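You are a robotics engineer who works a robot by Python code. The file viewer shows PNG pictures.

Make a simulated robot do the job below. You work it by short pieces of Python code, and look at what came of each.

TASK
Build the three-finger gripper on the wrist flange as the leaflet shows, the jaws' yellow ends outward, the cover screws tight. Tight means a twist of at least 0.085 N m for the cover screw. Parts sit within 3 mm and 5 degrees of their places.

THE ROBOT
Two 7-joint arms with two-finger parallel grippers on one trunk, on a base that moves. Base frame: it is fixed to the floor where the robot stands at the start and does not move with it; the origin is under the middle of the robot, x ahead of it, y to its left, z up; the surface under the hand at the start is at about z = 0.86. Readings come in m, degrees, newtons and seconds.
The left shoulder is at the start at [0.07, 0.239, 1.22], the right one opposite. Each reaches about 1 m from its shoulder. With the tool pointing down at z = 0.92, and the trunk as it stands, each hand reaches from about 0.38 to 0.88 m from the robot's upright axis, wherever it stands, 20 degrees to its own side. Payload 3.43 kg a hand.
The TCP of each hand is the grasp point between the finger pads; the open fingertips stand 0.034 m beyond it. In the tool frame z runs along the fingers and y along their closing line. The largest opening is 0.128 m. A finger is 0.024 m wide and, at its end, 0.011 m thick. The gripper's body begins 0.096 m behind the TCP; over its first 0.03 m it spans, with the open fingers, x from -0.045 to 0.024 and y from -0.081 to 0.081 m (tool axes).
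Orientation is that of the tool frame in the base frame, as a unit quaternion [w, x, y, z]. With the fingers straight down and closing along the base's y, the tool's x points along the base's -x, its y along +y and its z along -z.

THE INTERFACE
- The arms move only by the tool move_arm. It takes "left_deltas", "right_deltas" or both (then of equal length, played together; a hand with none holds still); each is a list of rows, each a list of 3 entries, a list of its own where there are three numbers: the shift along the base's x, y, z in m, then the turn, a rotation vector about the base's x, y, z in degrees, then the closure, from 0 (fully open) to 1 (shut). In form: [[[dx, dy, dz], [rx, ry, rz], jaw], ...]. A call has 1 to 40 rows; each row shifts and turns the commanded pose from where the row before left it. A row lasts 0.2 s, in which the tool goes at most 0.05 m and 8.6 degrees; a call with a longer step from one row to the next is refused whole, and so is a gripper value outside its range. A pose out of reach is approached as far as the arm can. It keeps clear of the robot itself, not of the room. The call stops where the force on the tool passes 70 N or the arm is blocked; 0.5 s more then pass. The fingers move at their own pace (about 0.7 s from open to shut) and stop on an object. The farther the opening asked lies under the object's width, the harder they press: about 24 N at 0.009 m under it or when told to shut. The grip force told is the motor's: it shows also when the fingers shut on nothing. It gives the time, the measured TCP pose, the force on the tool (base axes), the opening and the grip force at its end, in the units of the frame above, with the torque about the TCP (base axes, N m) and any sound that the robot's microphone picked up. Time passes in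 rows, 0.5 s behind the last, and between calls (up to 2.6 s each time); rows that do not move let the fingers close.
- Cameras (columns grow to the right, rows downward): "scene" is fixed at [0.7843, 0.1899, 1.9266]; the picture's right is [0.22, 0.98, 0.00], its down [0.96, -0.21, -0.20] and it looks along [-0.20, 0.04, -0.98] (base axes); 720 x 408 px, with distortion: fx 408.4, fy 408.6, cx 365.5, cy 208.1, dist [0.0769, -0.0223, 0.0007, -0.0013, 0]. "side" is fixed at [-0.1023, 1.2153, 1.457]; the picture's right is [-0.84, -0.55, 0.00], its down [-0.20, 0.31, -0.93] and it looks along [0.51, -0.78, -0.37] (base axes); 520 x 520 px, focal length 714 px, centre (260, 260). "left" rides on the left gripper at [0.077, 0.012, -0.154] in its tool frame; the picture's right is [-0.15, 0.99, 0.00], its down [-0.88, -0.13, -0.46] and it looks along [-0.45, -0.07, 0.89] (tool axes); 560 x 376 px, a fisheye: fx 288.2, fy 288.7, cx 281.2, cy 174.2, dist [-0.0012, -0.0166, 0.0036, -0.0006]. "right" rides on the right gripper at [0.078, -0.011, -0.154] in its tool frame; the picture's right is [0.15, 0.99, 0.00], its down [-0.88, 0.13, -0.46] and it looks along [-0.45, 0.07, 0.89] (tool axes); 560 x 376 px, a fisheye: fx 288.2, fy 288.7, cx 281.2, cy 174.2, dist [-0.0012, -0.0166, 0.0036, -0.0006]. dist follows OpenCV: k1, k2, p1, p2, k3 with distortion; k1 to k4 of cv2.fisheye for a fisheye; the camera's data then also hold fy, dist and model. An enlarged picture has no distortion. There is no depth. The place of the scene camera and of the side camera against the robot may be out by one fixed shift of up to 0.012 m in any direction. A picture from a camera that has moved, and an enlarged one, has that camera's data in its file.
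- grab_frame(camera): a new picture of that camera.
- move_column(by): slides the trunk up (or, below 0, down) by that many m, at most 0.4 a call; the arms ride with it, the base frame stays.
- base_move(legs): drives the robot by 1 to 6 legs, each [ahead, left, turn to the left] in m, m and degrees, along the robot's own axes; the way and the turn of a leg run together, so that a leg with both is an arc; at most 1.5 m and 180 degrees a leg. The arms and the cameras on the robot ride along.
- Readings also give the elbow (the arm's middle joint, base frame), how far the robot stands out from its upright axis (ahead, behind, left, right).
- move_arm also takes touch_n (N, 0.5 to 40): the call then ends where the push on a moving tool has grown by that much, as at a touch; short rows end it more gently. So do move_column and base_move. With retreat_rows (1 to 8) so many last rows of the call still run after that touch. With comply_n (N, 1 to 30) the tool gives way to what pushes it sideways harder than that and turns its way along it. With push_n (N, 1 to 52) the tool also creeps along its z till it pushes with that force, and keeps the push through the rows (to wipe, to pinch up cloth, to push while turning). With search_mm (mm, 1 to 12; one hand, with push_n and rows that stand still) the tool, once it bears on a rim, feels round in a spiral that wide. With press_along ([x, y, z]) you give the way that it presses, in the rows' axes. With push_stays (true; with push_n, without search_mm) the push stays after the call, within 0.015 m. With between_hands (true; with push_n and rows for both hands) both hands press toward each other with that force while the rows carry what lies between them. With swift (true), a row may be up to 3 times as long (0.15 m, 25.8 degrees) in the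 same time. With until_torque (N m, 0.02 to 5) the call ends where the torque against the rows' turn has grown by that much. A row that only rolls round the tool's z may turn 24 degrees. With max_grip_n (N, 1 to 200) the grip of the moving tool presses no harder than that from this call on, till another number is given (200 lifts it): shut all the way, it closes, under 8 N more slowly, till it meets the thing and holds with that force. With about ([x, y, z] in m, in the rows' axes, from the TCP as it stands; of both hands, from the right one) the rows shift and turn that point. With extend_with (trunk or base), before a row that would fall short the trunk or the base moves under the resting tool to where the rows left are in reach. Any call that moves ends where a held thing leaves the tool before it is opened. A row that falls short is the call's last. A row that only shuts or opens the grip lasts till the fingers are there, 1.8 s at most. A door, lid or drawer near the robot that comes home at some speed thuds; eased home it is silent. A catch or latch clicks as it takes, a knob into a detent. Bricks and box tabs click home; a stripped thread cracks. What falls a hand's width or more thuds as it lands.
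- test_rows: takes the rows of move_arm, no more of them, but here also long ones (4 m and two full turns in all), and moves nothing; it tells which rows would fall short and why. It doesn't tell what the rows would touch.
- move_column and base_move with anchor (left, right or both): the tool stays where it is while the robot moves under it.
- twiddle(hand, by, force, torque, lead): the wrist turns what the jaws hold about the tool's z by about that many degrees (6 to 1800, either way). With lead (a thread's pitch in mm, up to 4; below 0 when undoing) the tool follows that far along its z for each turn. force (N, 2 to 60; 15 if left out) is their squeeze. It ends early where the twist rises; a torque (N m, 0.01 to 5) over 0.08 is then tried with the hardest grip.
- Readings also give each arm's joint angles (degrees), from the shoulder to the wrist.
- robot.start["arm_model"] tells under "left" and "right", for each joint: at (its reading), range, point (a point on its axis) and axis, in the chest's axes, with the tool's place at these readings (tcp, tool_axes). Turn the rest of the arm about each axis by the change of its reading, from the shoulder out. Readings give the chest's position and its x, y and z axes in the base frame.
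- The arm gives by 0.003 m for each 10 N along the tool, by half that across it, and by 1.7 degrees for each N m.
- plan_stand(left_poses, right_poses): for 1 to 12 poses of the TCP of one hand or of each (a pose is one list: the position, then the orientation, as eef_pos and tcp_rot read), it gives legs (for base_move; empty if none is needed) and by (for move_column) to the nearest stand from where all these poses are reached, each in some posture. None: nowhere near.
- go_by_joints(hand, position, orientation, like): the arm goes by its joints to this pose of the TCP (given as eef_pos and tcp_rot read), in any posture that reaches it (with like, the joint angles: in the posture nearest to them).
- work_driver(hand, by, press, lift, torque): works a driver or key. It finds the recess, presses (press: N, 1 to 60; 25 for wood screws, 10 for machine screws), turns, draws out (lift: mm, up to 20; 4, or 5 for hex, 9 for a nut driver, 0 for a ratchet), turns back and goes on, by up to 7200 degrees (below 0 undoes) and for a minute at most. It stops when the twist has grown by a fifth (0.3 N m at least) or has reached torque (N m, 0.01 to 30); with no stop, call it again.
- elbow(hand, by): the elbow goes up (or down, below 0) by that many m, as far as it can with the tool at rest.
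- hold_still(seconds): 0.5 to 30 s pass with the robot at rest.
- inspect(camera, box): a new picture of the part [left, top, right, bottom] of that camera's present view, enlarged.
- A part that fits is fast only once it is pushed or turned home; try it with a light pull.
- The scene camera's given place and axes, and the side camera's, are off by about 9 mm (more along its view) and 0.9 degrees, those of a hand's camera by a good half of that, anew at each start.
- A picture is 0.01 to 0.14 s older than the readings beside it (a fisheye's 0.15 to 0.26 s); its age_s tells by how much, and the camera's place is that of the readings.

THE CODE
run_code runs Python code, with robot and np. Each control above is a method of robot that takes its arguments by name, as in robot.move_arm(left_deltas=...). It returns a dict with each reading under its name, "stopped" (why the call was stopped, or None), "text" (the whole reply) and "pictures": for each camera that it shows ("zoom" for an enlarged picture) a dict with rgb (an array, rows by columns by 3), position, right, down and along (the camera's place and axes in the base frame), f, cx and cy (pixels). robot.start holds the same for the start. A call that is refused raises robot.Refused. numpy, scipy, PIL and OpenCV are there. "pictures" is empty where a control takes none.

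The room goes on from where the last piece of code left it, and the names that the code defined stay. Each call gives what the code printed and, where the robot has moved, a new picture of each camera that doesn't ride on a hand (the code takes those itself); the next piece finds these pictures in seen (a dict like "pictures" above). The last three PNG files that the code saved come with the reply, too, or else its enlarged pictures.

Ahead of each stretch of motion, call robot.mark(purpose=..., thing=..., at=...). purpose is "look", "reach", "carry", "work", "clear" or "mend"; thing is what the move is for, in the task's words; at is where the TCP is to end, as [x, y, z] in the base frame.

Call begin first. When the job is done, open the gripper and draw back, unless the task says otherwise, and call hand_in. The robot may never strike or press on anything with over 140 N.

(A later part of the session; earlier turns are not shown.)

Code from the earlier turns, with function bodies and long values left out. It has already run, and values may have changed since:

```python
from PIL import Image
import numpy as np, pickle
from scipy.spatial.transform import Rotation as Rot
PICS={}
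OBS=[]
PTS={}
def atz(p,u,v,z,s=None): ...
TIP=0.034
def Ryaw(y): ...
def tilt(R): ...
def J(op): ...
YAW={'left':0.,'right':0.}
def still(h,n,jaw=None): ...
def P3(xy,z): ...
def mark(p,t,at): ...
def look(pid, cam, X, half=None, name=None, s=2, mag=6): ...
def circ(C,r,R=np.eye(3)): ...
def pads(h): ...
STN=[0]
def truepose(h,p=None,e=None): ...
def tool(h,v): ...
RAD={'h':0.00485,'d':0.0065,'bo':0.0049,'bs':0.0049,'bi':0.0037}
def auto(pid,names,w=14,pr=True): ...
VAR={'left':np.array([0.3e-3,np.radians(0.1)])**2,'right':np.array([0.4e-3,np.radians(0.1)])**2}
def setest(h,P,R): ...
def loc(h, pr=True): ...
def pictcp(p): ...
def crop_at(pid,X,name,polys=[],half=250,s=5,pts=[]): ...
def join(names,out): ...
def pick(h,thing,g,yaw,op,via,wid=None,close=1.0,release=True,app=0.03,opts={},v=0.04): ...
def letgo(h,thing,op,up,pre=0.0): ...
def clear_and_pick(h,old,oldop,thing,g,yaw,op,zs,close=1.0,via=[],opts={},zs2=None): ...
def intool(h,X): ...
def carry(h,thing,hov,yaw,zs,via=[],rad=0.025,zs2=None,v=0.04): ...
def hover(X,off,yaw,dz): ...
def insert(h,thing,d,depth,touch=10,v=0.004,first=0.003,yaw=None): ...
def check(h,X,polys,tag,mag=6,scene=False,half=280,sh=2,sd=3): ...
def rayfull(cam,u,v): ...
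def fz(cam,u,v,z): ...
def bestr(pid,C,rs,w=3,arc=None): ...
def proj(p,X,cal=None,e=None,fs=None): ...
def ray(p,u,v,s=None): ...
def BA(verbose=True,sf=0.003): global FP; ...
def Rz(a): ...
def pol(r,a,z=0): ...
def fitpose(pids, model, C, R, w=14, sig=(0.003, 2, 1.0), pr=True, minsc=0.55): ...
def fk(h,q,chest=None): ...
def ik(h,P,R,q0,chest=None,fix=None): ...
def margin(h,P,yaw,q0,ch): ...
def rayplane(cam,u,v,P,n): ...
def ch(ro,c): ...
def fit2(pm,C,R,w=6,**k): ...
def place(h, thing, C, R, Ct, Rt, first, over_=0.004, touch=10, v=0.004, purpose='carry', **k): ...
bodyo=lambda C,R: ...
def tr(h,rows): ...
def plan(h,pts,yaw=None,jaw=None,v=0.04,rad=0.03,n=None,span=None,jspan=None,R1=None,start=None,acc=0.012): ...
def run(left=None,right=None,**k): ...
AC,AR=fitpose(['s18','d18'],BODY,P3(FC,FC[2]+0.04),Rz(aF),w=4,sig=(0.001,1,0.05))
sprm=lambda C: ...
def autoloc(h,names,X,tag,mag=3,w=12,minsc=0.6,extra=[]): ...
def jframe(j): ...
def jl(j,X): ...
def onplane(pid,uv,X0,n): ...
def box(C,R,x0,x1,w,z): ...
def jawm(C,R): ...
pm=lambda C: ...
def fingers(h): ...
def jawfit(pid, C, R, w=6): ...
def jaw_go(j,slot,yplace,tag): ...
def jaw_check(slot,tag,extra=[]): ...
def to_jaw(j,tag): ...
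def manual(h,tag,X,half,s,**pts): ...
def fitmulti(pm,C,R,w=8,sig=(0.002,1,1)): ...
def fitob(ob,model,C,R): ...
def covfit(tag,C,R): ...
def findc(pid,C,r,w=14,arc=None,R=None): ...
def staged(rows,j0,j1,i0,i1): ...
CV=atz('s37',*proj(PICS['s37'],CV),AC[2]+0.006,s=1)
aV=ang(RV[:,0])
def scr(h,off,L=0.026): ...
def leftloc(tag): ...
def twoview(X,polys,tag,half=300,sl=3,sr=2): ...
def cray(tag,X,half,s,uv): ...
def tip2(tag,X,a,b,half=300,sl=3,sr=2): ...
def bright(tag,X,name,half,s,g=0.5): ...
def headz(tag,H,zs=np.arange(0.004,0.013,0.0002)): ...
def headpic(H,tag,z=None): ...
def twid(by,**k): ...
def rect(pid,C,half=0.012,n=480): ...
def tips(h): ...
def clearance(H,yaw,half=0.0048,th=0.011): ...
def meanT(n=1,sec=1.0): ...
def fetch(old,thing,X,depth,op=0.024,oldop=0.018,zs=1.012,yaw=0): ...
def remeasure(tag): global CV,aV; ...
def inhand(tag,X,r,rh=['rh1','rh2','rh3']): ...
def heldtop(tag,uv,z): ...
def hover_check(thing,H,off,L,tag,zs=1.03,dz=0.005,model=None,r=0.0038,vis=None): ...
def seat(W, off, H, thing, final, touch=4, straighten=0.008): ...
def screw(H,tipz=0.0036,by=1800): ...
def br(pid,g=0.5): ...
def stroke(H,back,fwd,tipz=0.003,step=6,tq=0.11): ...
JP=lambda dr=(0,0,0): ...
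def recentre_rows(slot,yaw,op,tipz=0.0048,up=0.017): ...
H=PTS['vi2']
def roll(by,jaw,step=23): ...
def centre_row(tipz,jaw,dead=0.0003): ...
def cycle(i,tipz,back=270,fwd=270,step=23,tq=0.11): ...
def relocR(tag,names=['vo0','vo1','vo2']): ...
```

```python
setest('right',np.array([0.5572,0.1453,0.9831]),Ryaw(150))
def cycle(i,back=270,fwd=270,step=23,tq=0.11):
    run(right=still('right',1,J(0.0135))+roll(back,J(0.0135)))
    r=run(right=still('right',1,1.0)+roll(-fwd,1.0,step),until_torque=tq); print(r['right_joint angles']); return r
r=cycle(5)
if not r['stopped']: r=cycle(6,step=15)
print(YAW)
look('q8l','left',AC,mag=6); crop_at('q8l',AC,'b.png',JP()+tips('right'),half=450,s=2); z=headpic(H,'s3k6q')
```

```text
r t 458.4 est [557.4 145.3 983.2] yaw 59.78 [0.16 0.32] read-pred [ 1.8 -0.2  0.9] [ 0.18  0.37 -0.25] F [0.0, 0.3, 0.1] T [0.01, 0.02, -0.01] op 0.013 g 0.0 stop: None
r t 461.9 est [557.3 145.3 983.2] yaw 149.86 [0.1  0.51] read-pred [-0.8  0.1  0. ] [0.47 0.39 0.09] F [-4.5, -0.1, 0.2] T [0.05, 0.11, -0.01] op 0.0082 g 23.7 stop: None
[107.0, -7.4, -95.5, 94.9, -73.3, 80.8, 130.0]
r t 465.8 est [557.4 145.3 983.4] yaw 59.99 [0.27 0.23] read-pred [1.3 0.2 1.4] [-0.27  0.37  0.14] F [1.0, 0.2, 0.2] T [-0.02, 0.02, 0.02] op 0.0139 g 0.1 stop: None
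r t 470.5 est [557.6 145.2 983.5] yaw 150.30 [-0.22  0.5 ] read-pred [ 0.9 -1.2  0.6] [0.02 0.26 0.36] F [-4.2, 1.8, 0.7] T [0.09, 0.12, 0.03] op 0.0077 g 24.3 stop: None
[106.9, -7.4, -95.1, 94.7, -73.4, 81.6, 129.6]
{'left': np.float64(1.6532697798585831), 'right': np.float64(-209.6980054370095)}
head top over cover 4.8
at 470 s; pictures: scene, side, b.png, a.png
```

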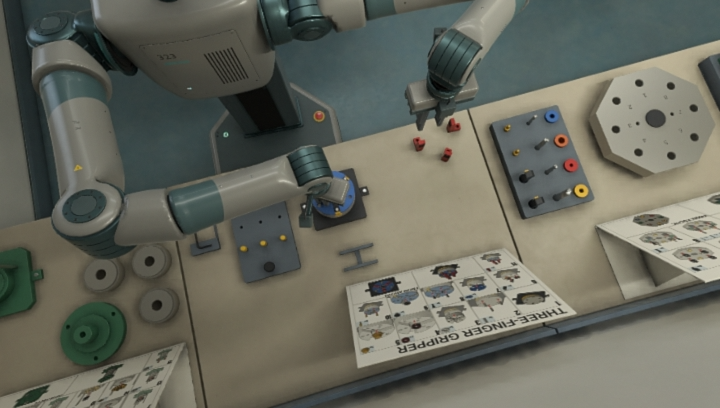

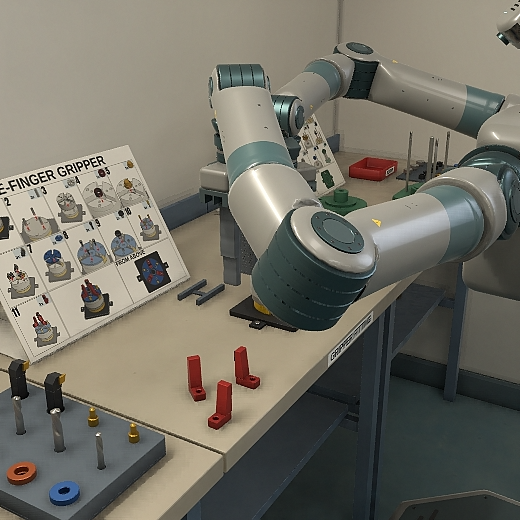

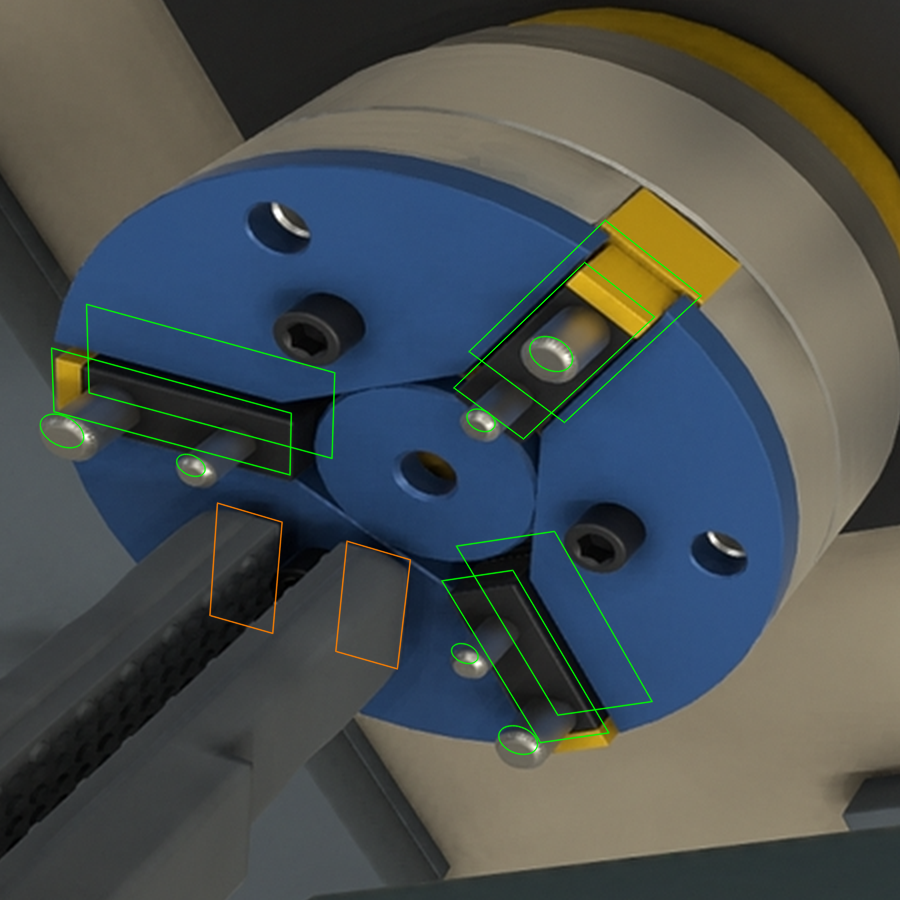

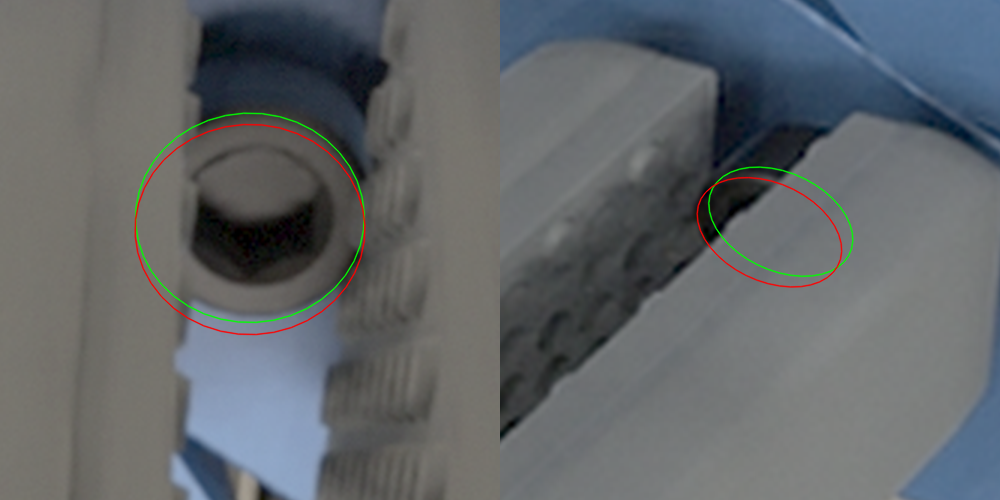

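```python
d=relocR('s3f6'); z=headpic(H,'s3k6q')
run(right=still('right',1,J(0.0135))+roll(210,J(0.0135)))
r=run(right=still('right',1,1.0)+roll(-210,1.0,9),until_torque=0.11); print(r['right_joint angles'],YAW)
look('q8l','left',AC,mag=6); crop_at('q8l',AC,'b.png',JP()+tips('right'),half=450,s=2)
```

```text
s3f6 [('vo0', [-1.0, -3.0], np.float64(1.18)), ('vo1', [-1.2, -0.6], np.float64(1.11)), ('vo2', [1.2, -1.2], np.float64(0.7))]
loc right [556.96 145.52 983.02] yaw 150.90 [-0.16  0.47] shift [-0.61  0.37 -0.43] [ 0.06 -0.03  0.6 ] res {'vo0': 0.3, 'vo1': 0.1, 'vo2': 0.2}
axis at tips - H [-0.35  0.14  3.31]
head top over cover 6.0
r t 474.0 est [557.1 145.5 983.2] yaw 0.16 [ 0.35 -0.15] read-pred [ 1.8 -0.4  1.6] [-0.02  0.22 -0.9 ] F [0.0, 0.6, -0.9] T [0.03, 0.03, -0.02] op 0.0139 g 0.1 stop: None
r t 481.5 est [557.3 145.4 983.3] yaw 149.80 [-0.43  0.45] read-pred [ 1.5 -0.8  1.3] [-0.24  0.17 -0.43] F [-0.2, -0.6, 0.2] T [0.05, 0.02, -0.08] op 0.0082 g 24.2 stop: None
[106.9, -7.4, -94.9, 94.4, -73.2, 82.0, 130.0] {'left': np.float64(1.6532697798585831), 'right': np.float64(-210.19969271102573)}
at 481 s; pictures: scene, side, a.png, b.png
```

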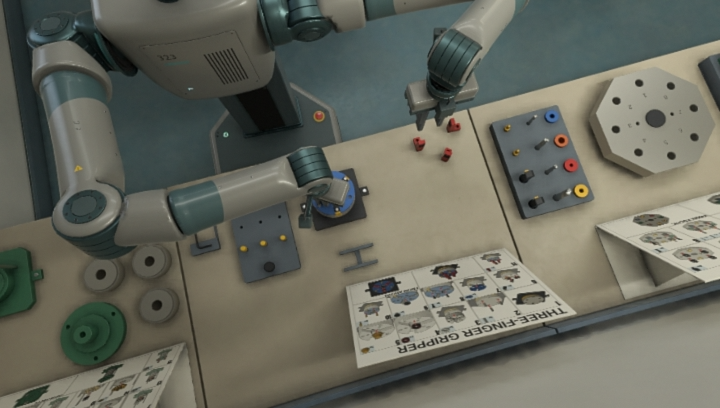

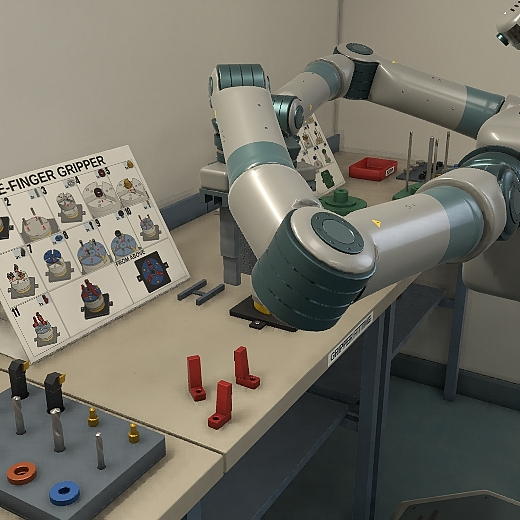

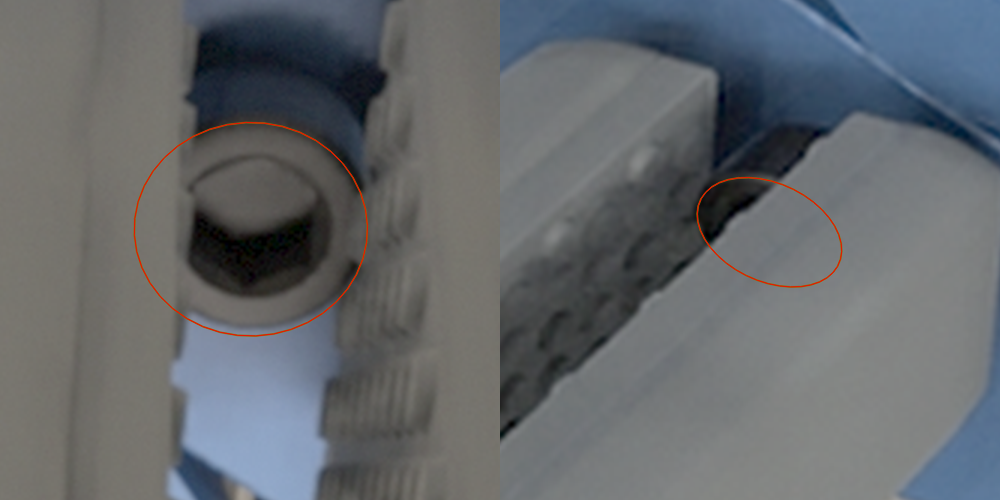

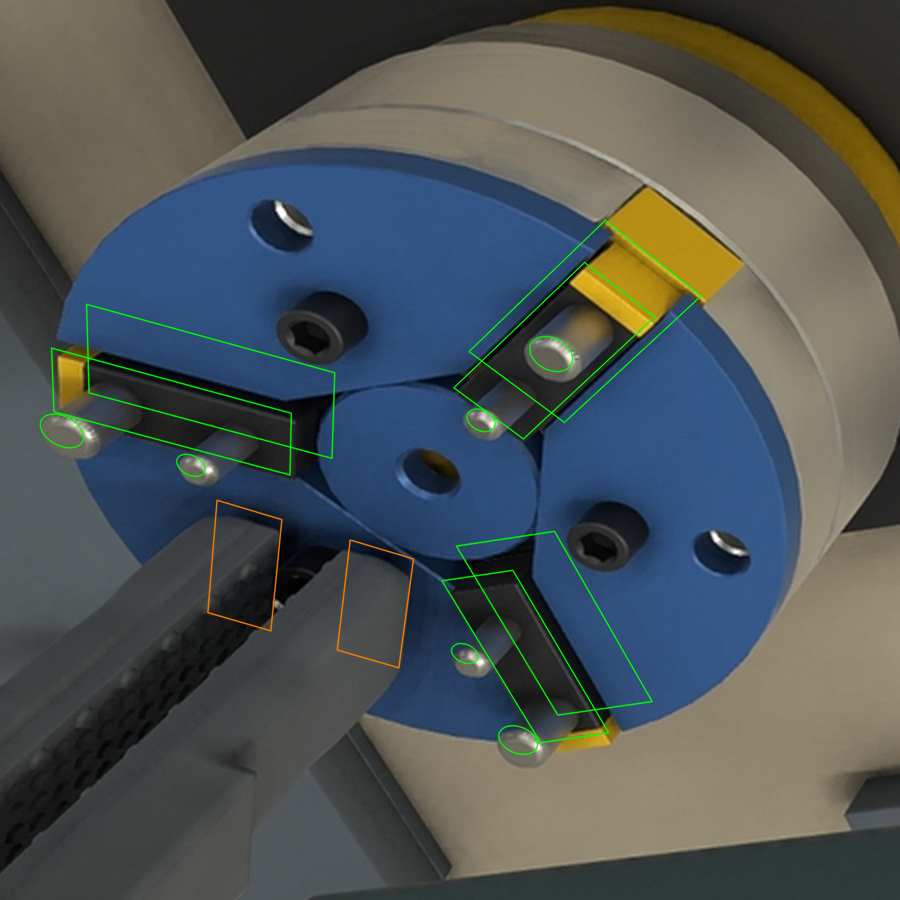

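```python
d=relocR('s3f7'); z=headpic(H,'s3k7q')
Image.open('a.png').save('t1.png')
crop_at('s3k6qh',H+[0,0,0.008],'t2.png',[],half=250,s=3); join(['t1.png','t2.png'],'a.png')
```

```text
s3f7 [('vo0', [-1.0, 0.4], np.float64(1.16)), ('vo1', [-2.4, 2.0], np.float64(1.13)), ('vo2', [0.6, 3.2], np.float64(0.64))]
loc right [558.1  145.07 983.08] yaw 150.56 [-0.43  0.49] shift [ 0.82 -0.33 -0.23] [0.01 0.04 0.76] res {'vo0': 0.1, 'vo1': 0.2, 'vo2': 0.3}
axis at tips - H [ 0.79 -0.47  3.36]
head top over cover 6.0
at 481 s; pictures: a.png
```

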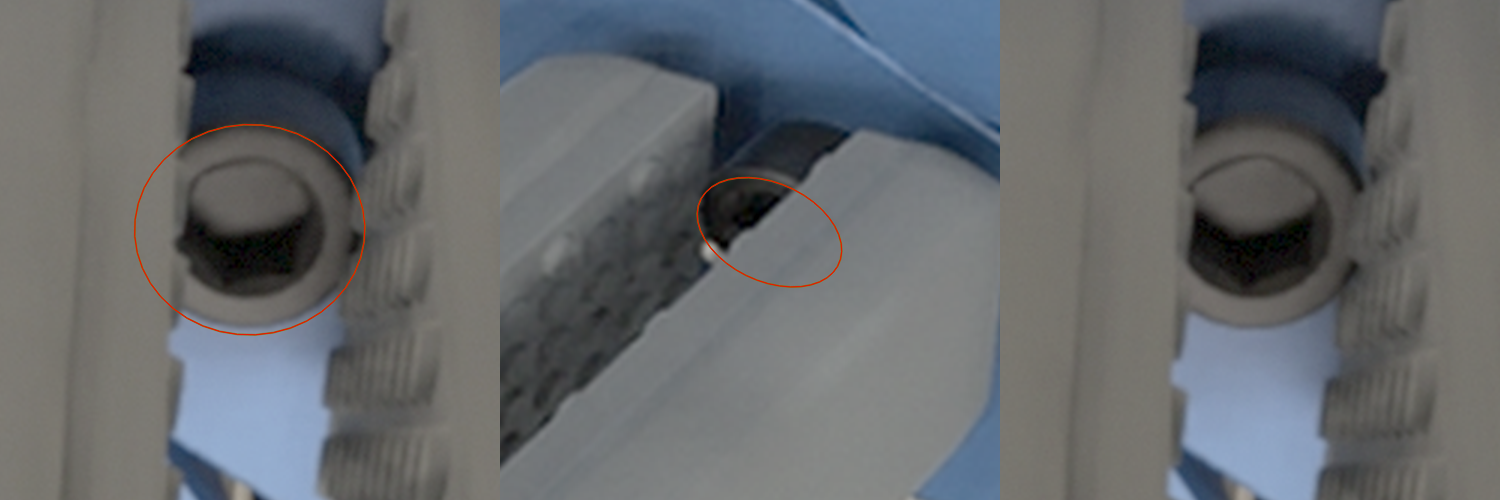

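```python
print(YAW)
run(right=still('right',1,J(0.0135))+roll(120,J(0.0135))+[[[-0.0004,0,-0.0007],[0,0,0],J(0.0135)]]+still('right',1,1.0))
r=run(right=roll(-108,1.0,3),until_torque=0.10); print(r['right_joint angles'],YAW)
look('q8l','left',AC,mag=6); crop_at('q8l',AC,'b.png',JP()+tips('right'),half=450,s=2)
```

```text
{'left': np.float64(1.6532697798585831), 'right': np.float64(-210.19969271102573)}
r t 484.0 est [557.6 145.1 982.4] yaw -89.69 [-0.39 -0.23] read-pred [-0.7 -0.2  0.2] [-0.27  0.61 -0.4 ] F [-4.7, -0.1, 0.4] T [0.0, 0.06, -0.06] op 0.0082 g 24.2 stop: None
r t 485.7 est [556.9 145.1 982.6] yaw -102.18 [-0.63  0.23] read-pred [0. 0. 0.] [0. 0. 0.] F [-0.9, 0.2, 0.4] T [-0.03, 0.01, 0.0] op 0.0079 g 24.0 stop: stopped in row 6 (right hand): the torque grew by the amount asked; the commanded pose is now the measured one
   >> stopped in row 6 (right hand): the torque grew by the amount asked; the commanded pose is now the measured one
[100.1, -7.5, -87.9, 94.6, -79.8, 90.4, 24.4] {'left': np.float64(1.6532697798585831), 'right': np.float64(-102.17867157291381)}
at 486 s; pictures: scene, side, b.png
```

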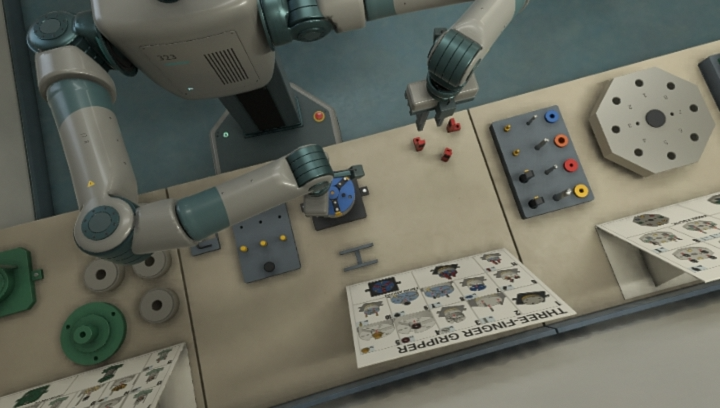

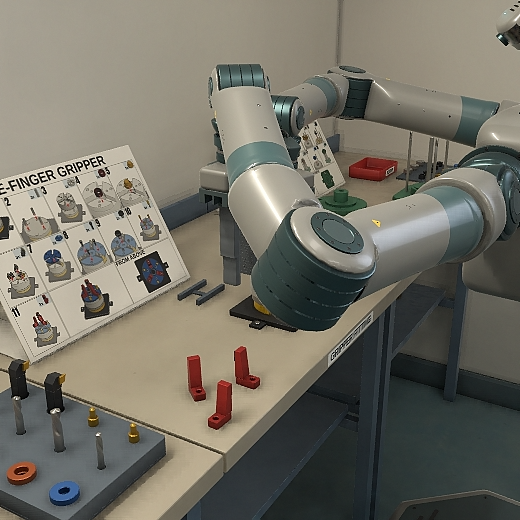

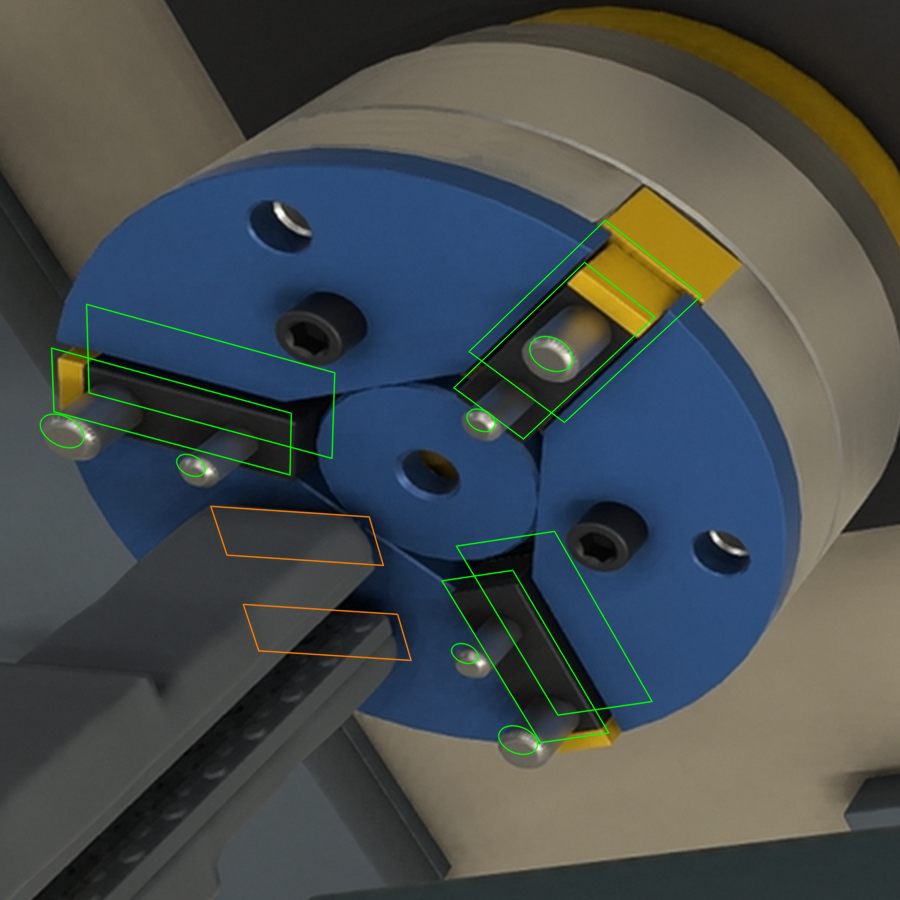

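```python
for i in range(3):
    r=run(right=[[[0,0,0],[0,0,-2],1.0]]*(6 if i==0 else 4)+still('right',2,1.0))
    if r['right_wrist_torque'][2]>=0.115: break
look('s3n','right',H+[0,0,0.006],mag=6); br('s3n'); crop_at('s3n',H+[0,0,0.006],'a.png',half=300,s=3)
```

```text
r t 487.4 est [556.9 145.2 982.6] yaw -114.02 [-0.54  0.36] read-pred [-0.1  0.2  0. ] [0.06 0.   0.35] F [-3.2, 2.5, -1.2] T [0.04, 0.03, 0.1] op 0.0083 g 24.2 stop: None
r t 488.7 est [556.8 145.2 982.6] yaw -122.01 [-0.49  0.5 ] read-pred [-0.1  0.   0. ] [-0.    0.22  0.02] F [-2.2, 0.3, 0.1] T [-0.01, 0.07, 0.1] op 0.0082 g 24.0 stop: None
r t 489.9 est [556.8 145.2 982.6] yaw -130.04 [-0.41  0.49] read-pred [-0.   0.1  0. ] [ 0.01 -0.25 -0.08] F [-1.5, 2.1, 0.5] T [0.05, 0.09, 0.07] op 0.0087 g 23.6 stop: None
at 490 s; pictures: scene, side, a.png
```

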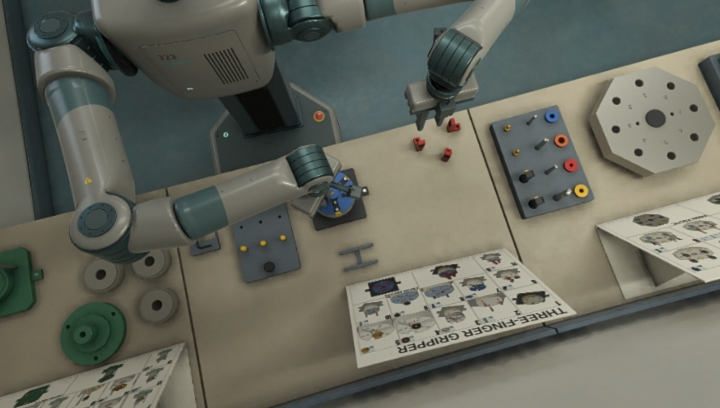

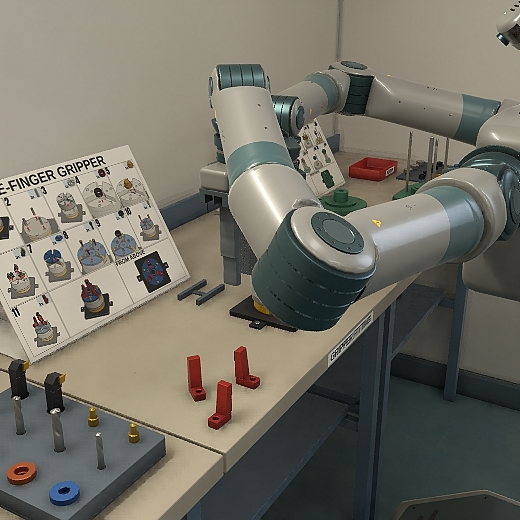

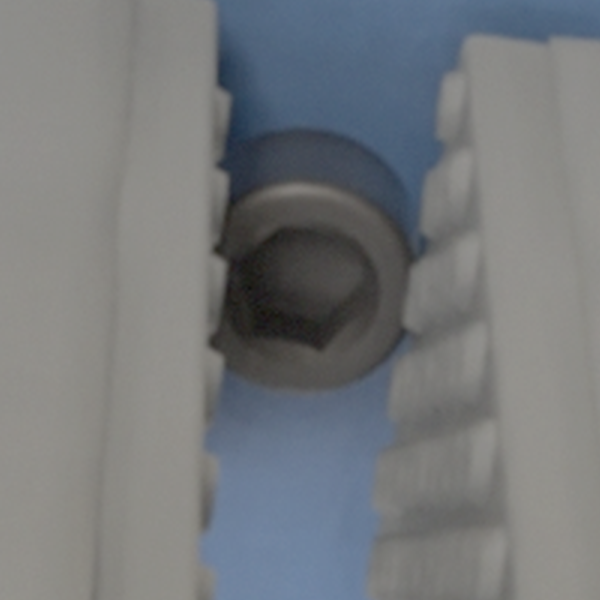

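```python
d=relocR('s3f8',['vo0','vo1','vo2','vc'])
print([ (y,clearance(H,y,0.006,0.011).tolist()) for y in(-130,-120,-110,-101,-90)])
```

```text
s3f8 [('vo0', [2.2, -2.0], np.float64(0.91)), ('vo1', [-0.4, -2.0], np.float64(1.13)), ('vc', [0.4, -1.8], np.float64(1.16))]
loc right [556.49 144.98 982.66] yaw -129.53 [-0.39  0.41] shift [-0.33 -0.24  0.06] [ 0.02 -0.08  0.51] res {'vo0': 0.3, 'vo1': 0.2, 'vc': 0.3}
axis at tips - H [-0.78 -0.53  2.95]
[(-130, [0.5, 5.2]), (-120, [2.2, 5.6]), (-110, [3.2, 7.5]), (-101, [3.1, 8.5]), (-90, [2.5, 8.9])]
at 490 s; pictures: 747_zoom.png
```

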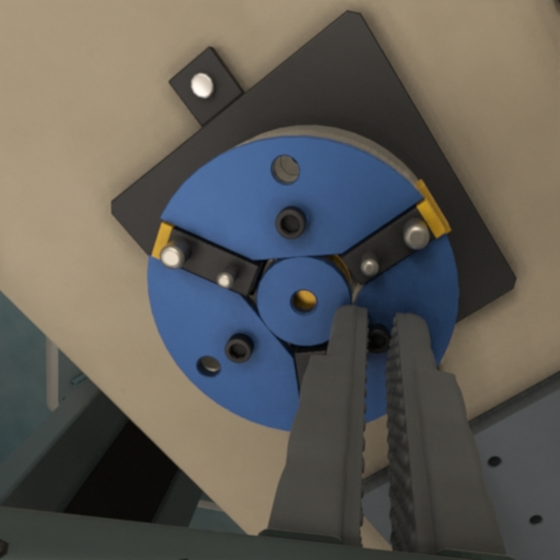

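```python
y=-102; P,R=truepose('right'); Pt=H+[0,0,0.0012]-Ryaw(y)@np.array([0,0.0004,TIP]); w=np.degrees(Rot.from_matrix(Ryaw(y)@R.T).as_rotvec())
print((Pt-P)*1000,w); mark('work','cover screw',Pt)
d=Pt-P
rows=still('right',1,J(0.0125))+[[(d*f).tolist(),(w/4).tolist(),J(0.0125)] for f in(0,0.1,0.4,0.5)]+still('right',1,1.0)
run(right=rows)
r=run(right=roll(-21,1.0,3)+still('right',1,1.0),until_torque=0.12); print(YAW)
look('q8l','left',AC,mag=6); crop_at('q8l',AC,'b.png',JP()+tips('right'),half=450,s=2)
```

```text
[ 0.1437  0.3852 -1.7459] [ 0.4785 -0.3071 27.5271]
r t 491.9 est [556.6 145.4 981. ] yaw -102.11 [ 0.02 -0.02] read-pred [-0.2  0.5  0.7] [ 0.07 -0.09 -0.5 ] F [-2.7, 0.5, 0.6] T [0.02, 0.08, 0.0] op 0.008 g 24.0 stop: None
r t 493.1 est [556.6 146.1 981.8] yaw -107.98 [-0.13  0.19] read-pred [0. 0. 0.] [0. 0. 0.] F [-0.1, 0.2, 1.1] T [0.02, 0.0, 0.01] op 0.0079 g 23.8 stop: stopped in row 4 (right hand): the torque grew by the amount asked; the commanded pose is now the measured one
   >> stopped in row 4 (right hand): the torque grew by the amount asked; the commanded pose is now the measured one
{'left': np.float64(1.6532697798585831), 'right': np.float64(-107.97873125226613)}
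at 493 s; pictures: scene, side, b.png
```

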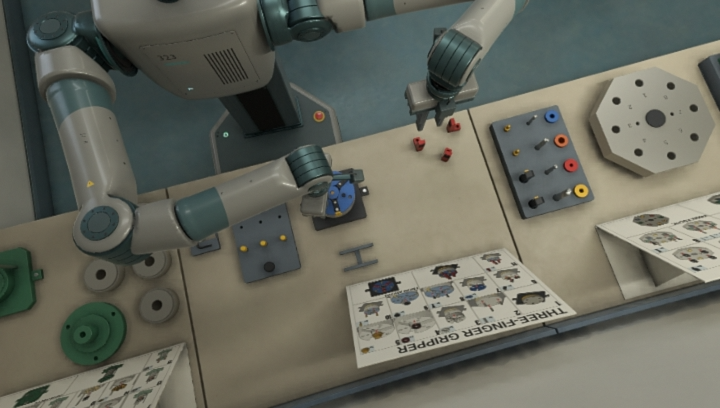

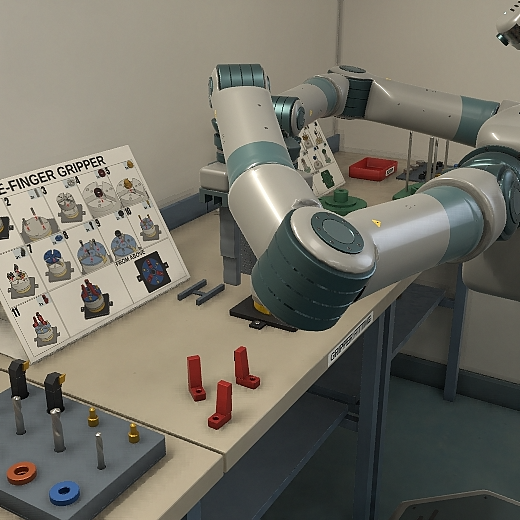

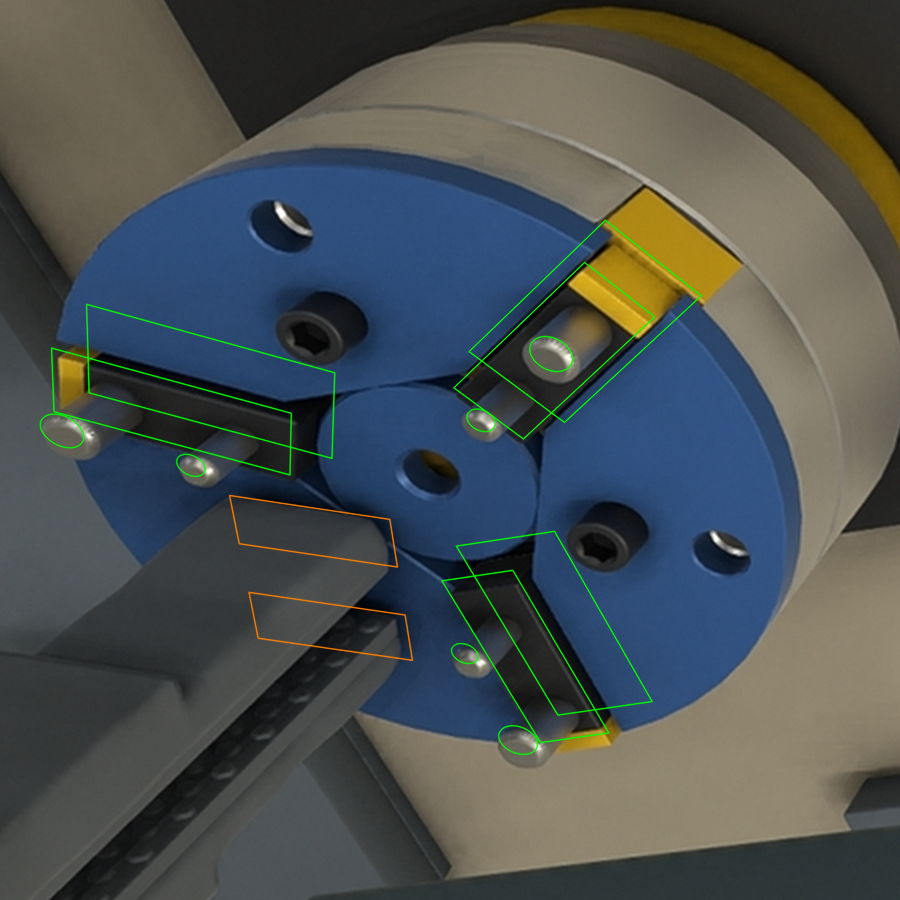

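```python
def zs_(cam,b,name,g=0.8,s=2):
    r=robot.inspect(camera=cam,box=b); im=r['pictures']['zoom']['rgb']; im=((im/im.max())**g*255).astype(np.uint8)
    I=Image.fromarray(im); I=I.resize((int(I.width*s),int(I.height*s)),Image.LANCZOS); I.save(name); return I
zs_('side',[70,200,170,300],'a.png',s=2); zs_('side',[0,255,110,365],'b.png',s=2); zs_('side',[105,235,192,322],'c.png',s=2)
```

```text
at 493 s; pictures: a.png, b.png, c.png
```

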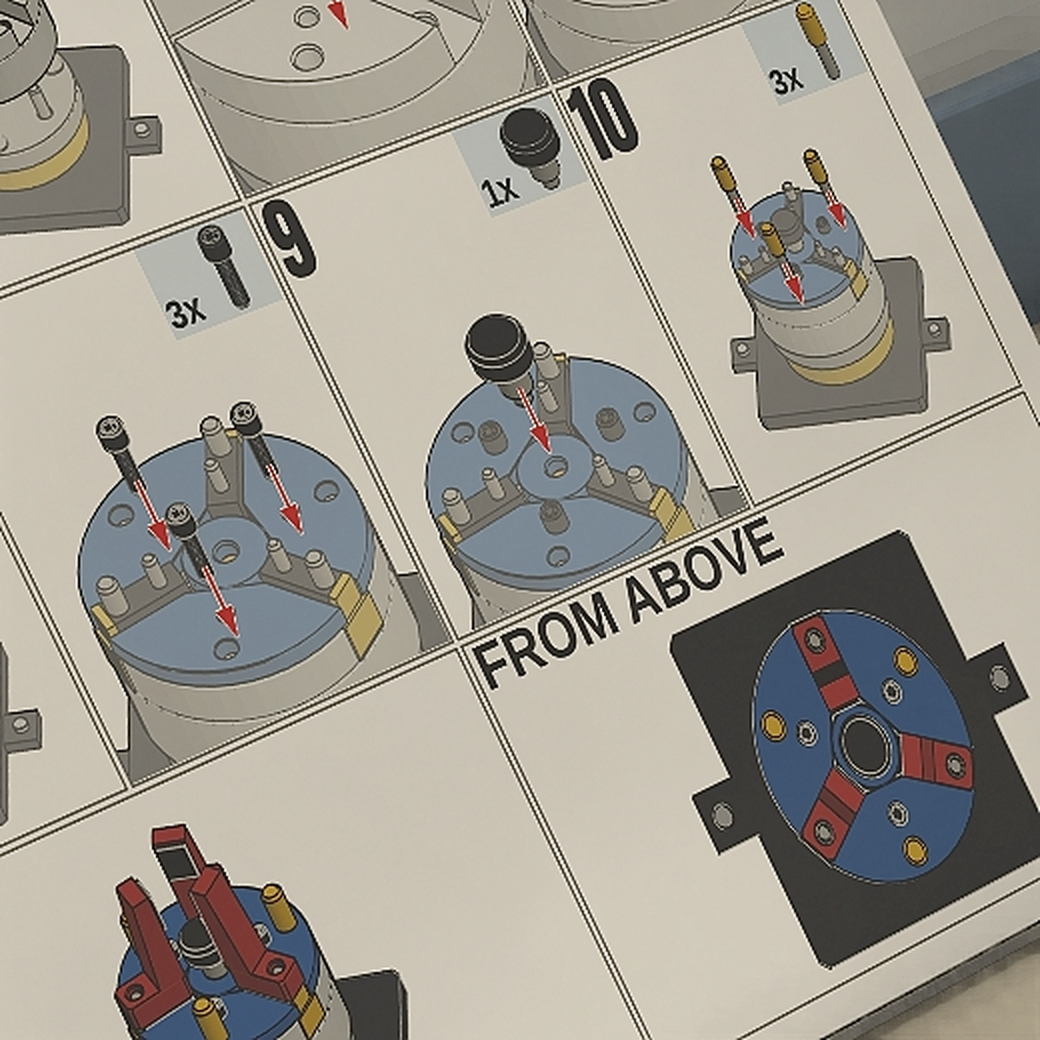

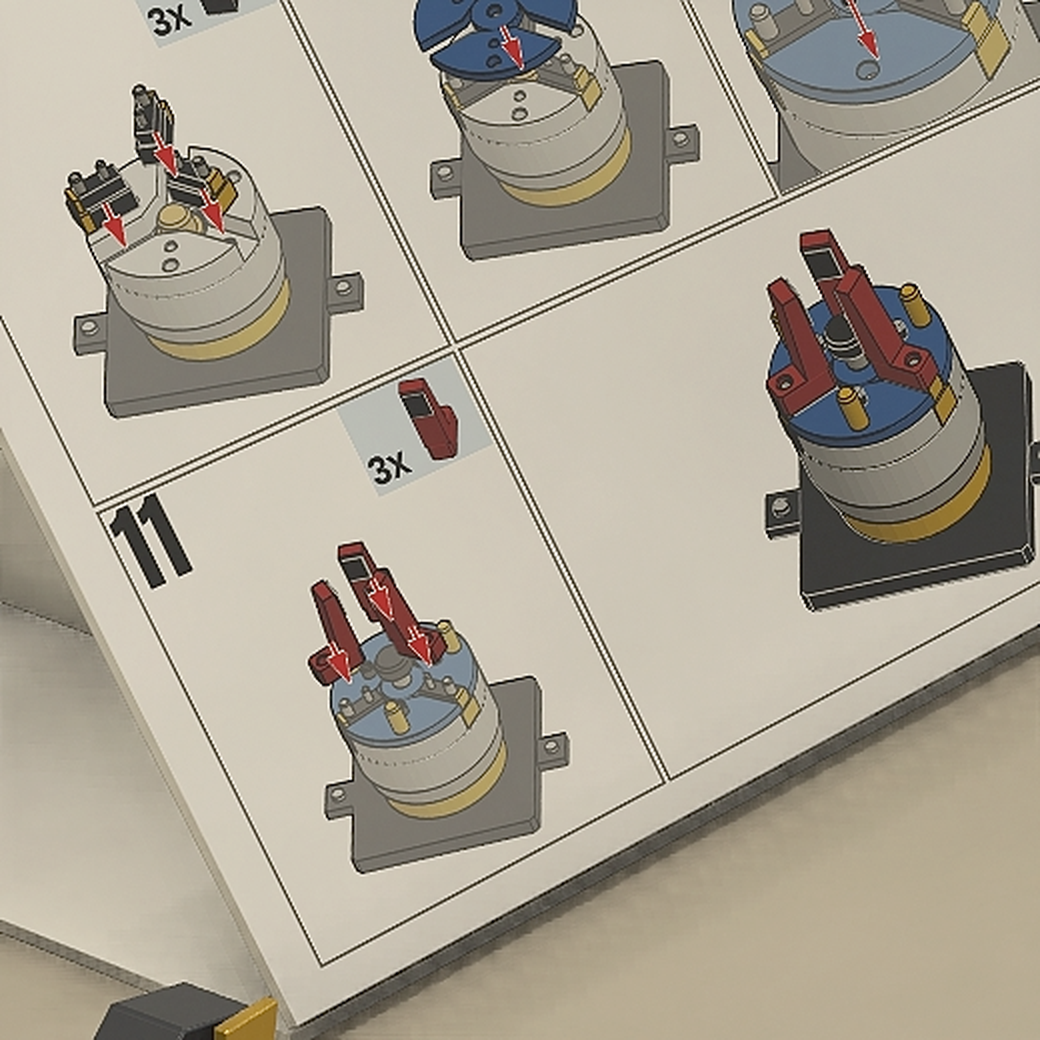

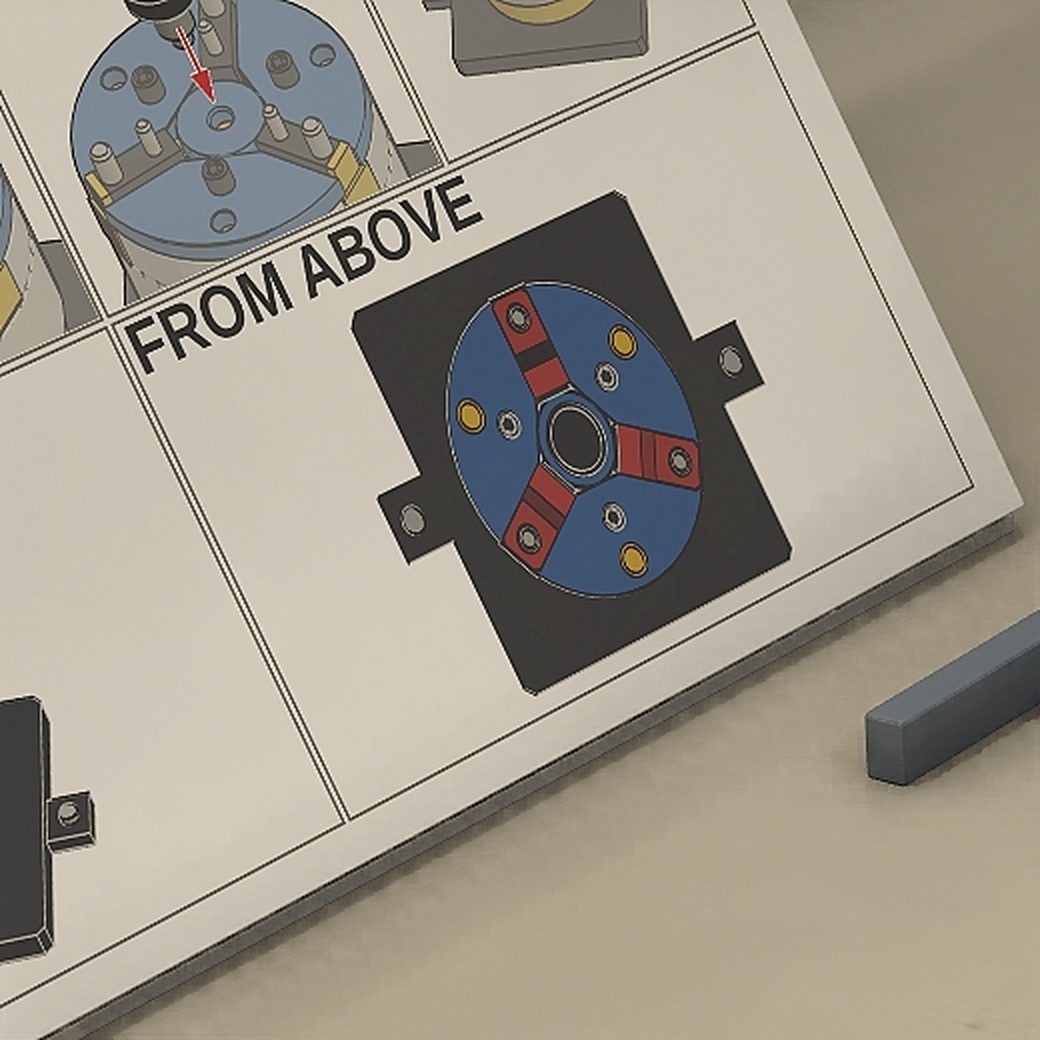

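```python
d=relocR('s3f9',['vo0','vo1','vo2','vc'])
Xr=np.array([0.645,-0.025,0.9]); look('rk','scene',Xr,mag=6)
for k,r_ in(('knob',0.0122),('y1',0.005),('y2',0.005),('y3',0.005)):
    for rr_ in (r_-0.001,r_,r_+0.001):
        c,b,s=findc('rk',PTS[k],rr_,5); print(k,rr_,b,round(s,2),atz('rk',*c,PTS[k][2],s=1)*1000)
br('rk',0.6)
crop_at('rk',Xr,'a.png',[circ(PTS['knob'],0.013)]+[circ(PTS[k],0.006) for k in('y1','y2','y3')],half=500,s=3)
look('rkl','left',PTS['knob'],mag=6); br('rkl',0.6); crop_at('rkl',PTS['knob'],'b.png',[circ(PTS['knob'],0.013)]+[circ(PTS[k],0.006) for k in('y1','y2','y3')],half=500,s=2)
```

```text
s3f9 [('vo0', [-2.8, -2.4], np.float64(0.99)), ('vo1', [-1.6, -0.8], np.float64(1.01)), ('vc', [-2.0, -2.4], np.float64(1.04))]
loc right [556.91 145.32 982.06] yaw -108.31 [-0.19  0.07] shift [ 0.31 -0.78  0.26] [-0.06 -0.12 -0.33] res {'vo0': 0.1, 'vo1': 0.3, 'vc': 0.5}
axis at tips - H [-0.15 -0.08  2.34]
knob 0.011200000000000002 [-2.  -3.4] 0.68 [678.701  -23.1429 897.5715]
knob 0.0122 [5.  0.8] 0.75 [681.0143 -20.6316 897.5715]
knob 0.0132 [1.2 0.8] 1.03 [680.6746 -22.157  897.5715]
y1 0.004 [-6.   0.6] 0.75 [622.8139 -78.0558 907.1175]
y1 0.005 [-0.  -2.8] 0.95 [621.9702 -75.4222 907.1175]
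y1 0.006 [-0.6 -0.2] 1.18 [622.9716 -75.8369 907.1175]
y2 0.004 [-5.8 -1. ] 0.75 [619.635  -28.0329 907.1412]
y2 0.005 [-0.2 -2.8] 0.98 [619.4038 -25.6541 907.1412]
y2 0.006 [-0.4 -0.2] 1.21 [620.444  -25.9187 907.1412]
y3 0.004 [-3.8 -3.4] 0.73 [616.1285  22.8131 907.1612]
y3 0.005 [-0.  -2.4] 0.98 [616.8778  24.2699 907.1612]
y3 0.006 [-0.2  0.2] 1.15 [617.9209  23.9948 907.1612]
at 493 s; pictures: a.png, b.png
```

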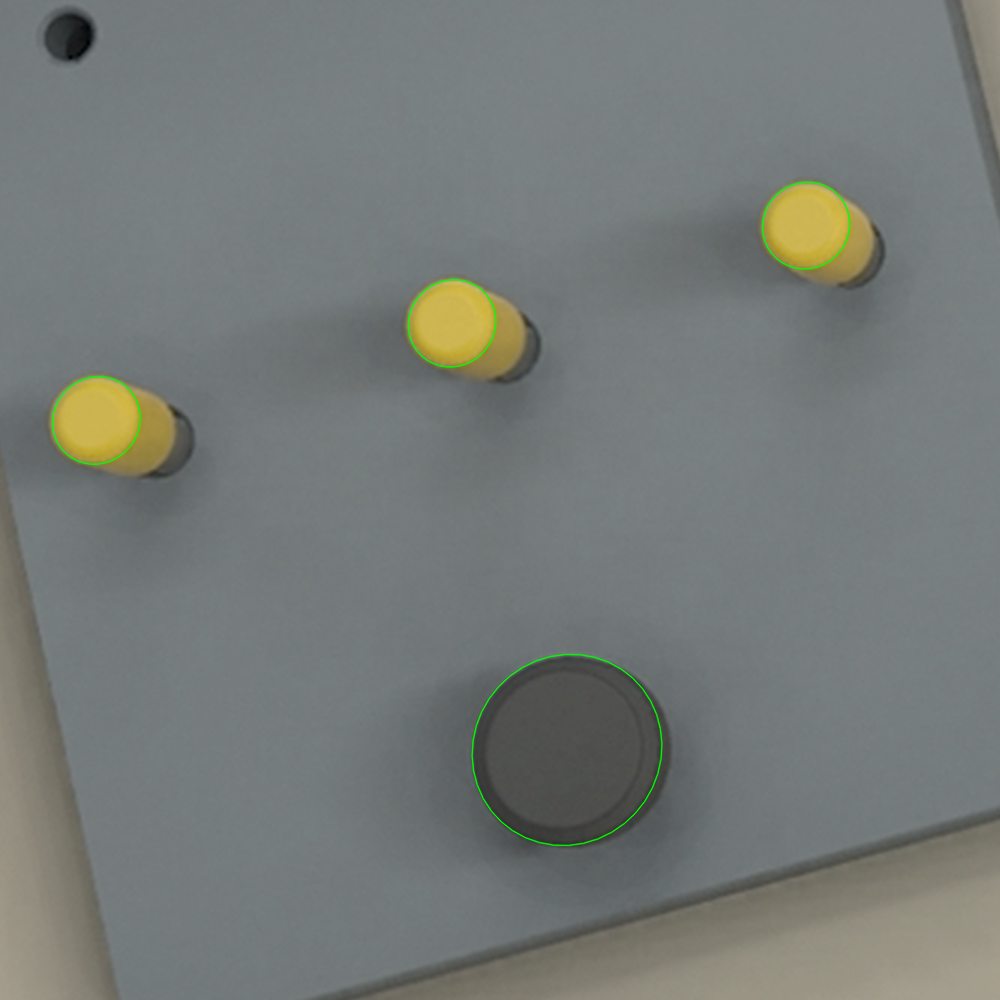

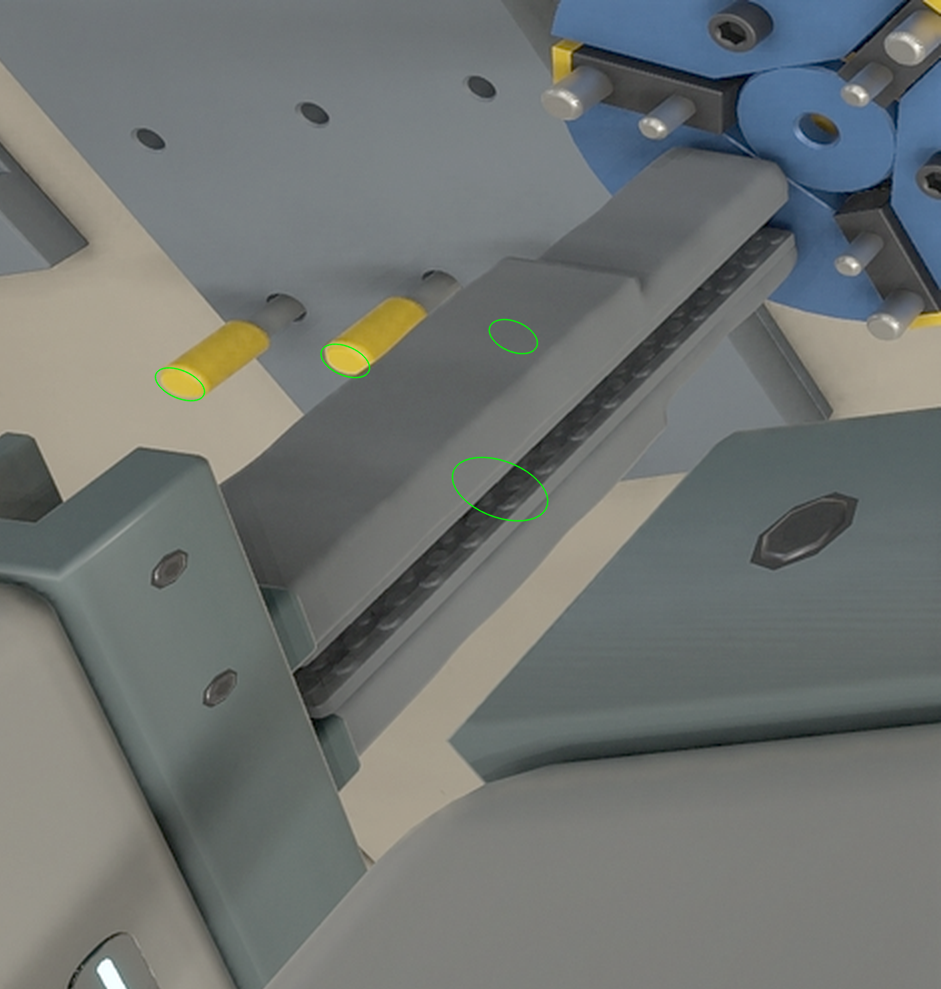

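```python
PTS['knob']=np.array([0.6800,-0.0230,0.8976])
look('rk2','scene',np.array([0.56,-0.03,0.876]),mag=6)
RAD['rs']=0.0036; RAD['y']=0.006
for i in(1,2,3):
    X=P3(PTS['s%d'%i],0.8759); c,b,s=findc('rk2',X,0.0036,5); PTS['rs%d'%i]=atz('rk2',*c,0.8759,s=1); print(b,s,PTS['rs%d'%i]*1000)
r=fetch('cover screw','knob',PTS['knob'],0.0075,op=0.044,oldop=0.0125,zs=1.012,yaw=0)
look('kg','right',tool('right',[0.03,0,0.03]),mag=2.0); auto('kg',['rs1','rs2','rs3','y1','y2','y3'],w=8); loc('right')
Y=tool('right',[0,0,0.03]); look('kgb','right',Y,mag=5); br('kgb',0.6)
crop_at('kgb',Y,'a.png',pads('right')+[circ(PTS['knob'],0.0108)],half=300,s=2); print('in tool',intool('right',PTS['knob'])*1000)
FREE=[0,1,2,6]; remeasure('kgs'); CM=CV.copy()
def JP(dr=(0,0,0)): return sum([jawm(CV+pol(0.045+d,aV+a,-0.020),Rz(aV+a)) for a,d in zip((0,120,240),dr)],[])
crop_at('kgs',AC,'b.png',JP()+[circ(PTS[k],0.0043) for k in('vo0','vo1','vo2','vc')],half=450,s=3)
```

```text
[-0.4 -0. ] 1.529245701295116 [563.4879 -78.9857 875.9   ]
[-0.   0.2] 1.5476929238620205 [560.8329 -29.0699 875.9   ]
[-0. -0.] 1.5492379966548178 [558.2336  20.8895 875.9   ]
r t 493.8 est [556.9 145.4 982. ] yaw -108.27 [-0.19  0.09] read-pred [-0.4  1.1 -0.3] [-0.01  0.21  0.33] F [0.2, 0.0, -0.2] T [0.02, -0.01, -0.01] op 0.013 g 0.0 stop: None
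r t 498.6 est [680.4 -23.  924.6] yaw 0.16 [-0.25  0.16] read-pred [0.5 0.  0.7] [-0.34  0.23  0.23] F [-0.2, 0.1, -0.6] T [-0.06, -0.01, 0.02] op 0.0243 g 23.8 stop: None
kg [('rs1', [1.0, 1.4], np.float64(1.35)), ('rs2', [-0.0, 1.4], np.float64(1.42)), ('rs3', [-1.6, 1.4], np.float64(1.48)), ('y1', [0.8, -0.0], np.float64(1.14)), ('y2', [-0.0, -0.6], np.float64(1.17)), ('y3', [-1.0, -0.4], np.float64(1.12))]
loc right [680.32 -23.02 925.82] yaw 0.18 [-0.23  0.3 ] shift [-0.05 -0.02  1.21] [0.02 0.13 0.02] res {'rs1': 0.1, 'rs2': 0.2, 'rs3': 0.4, 'y1': 0.2, 'y2': 0.4, 'y3': 0.1}
in tool [ 0.1736  0.1319 28.2254]
fit [541.   169.34 945.13] yaw 3.23 zaxis [-0.  0.] res [0.0, 0.3, 0.1, 0.2]
cover [ 1.0257 -0.3318  6.    ] 3.229179115302728
at 499 s; pictures: scene, side, a.png, b.png
```

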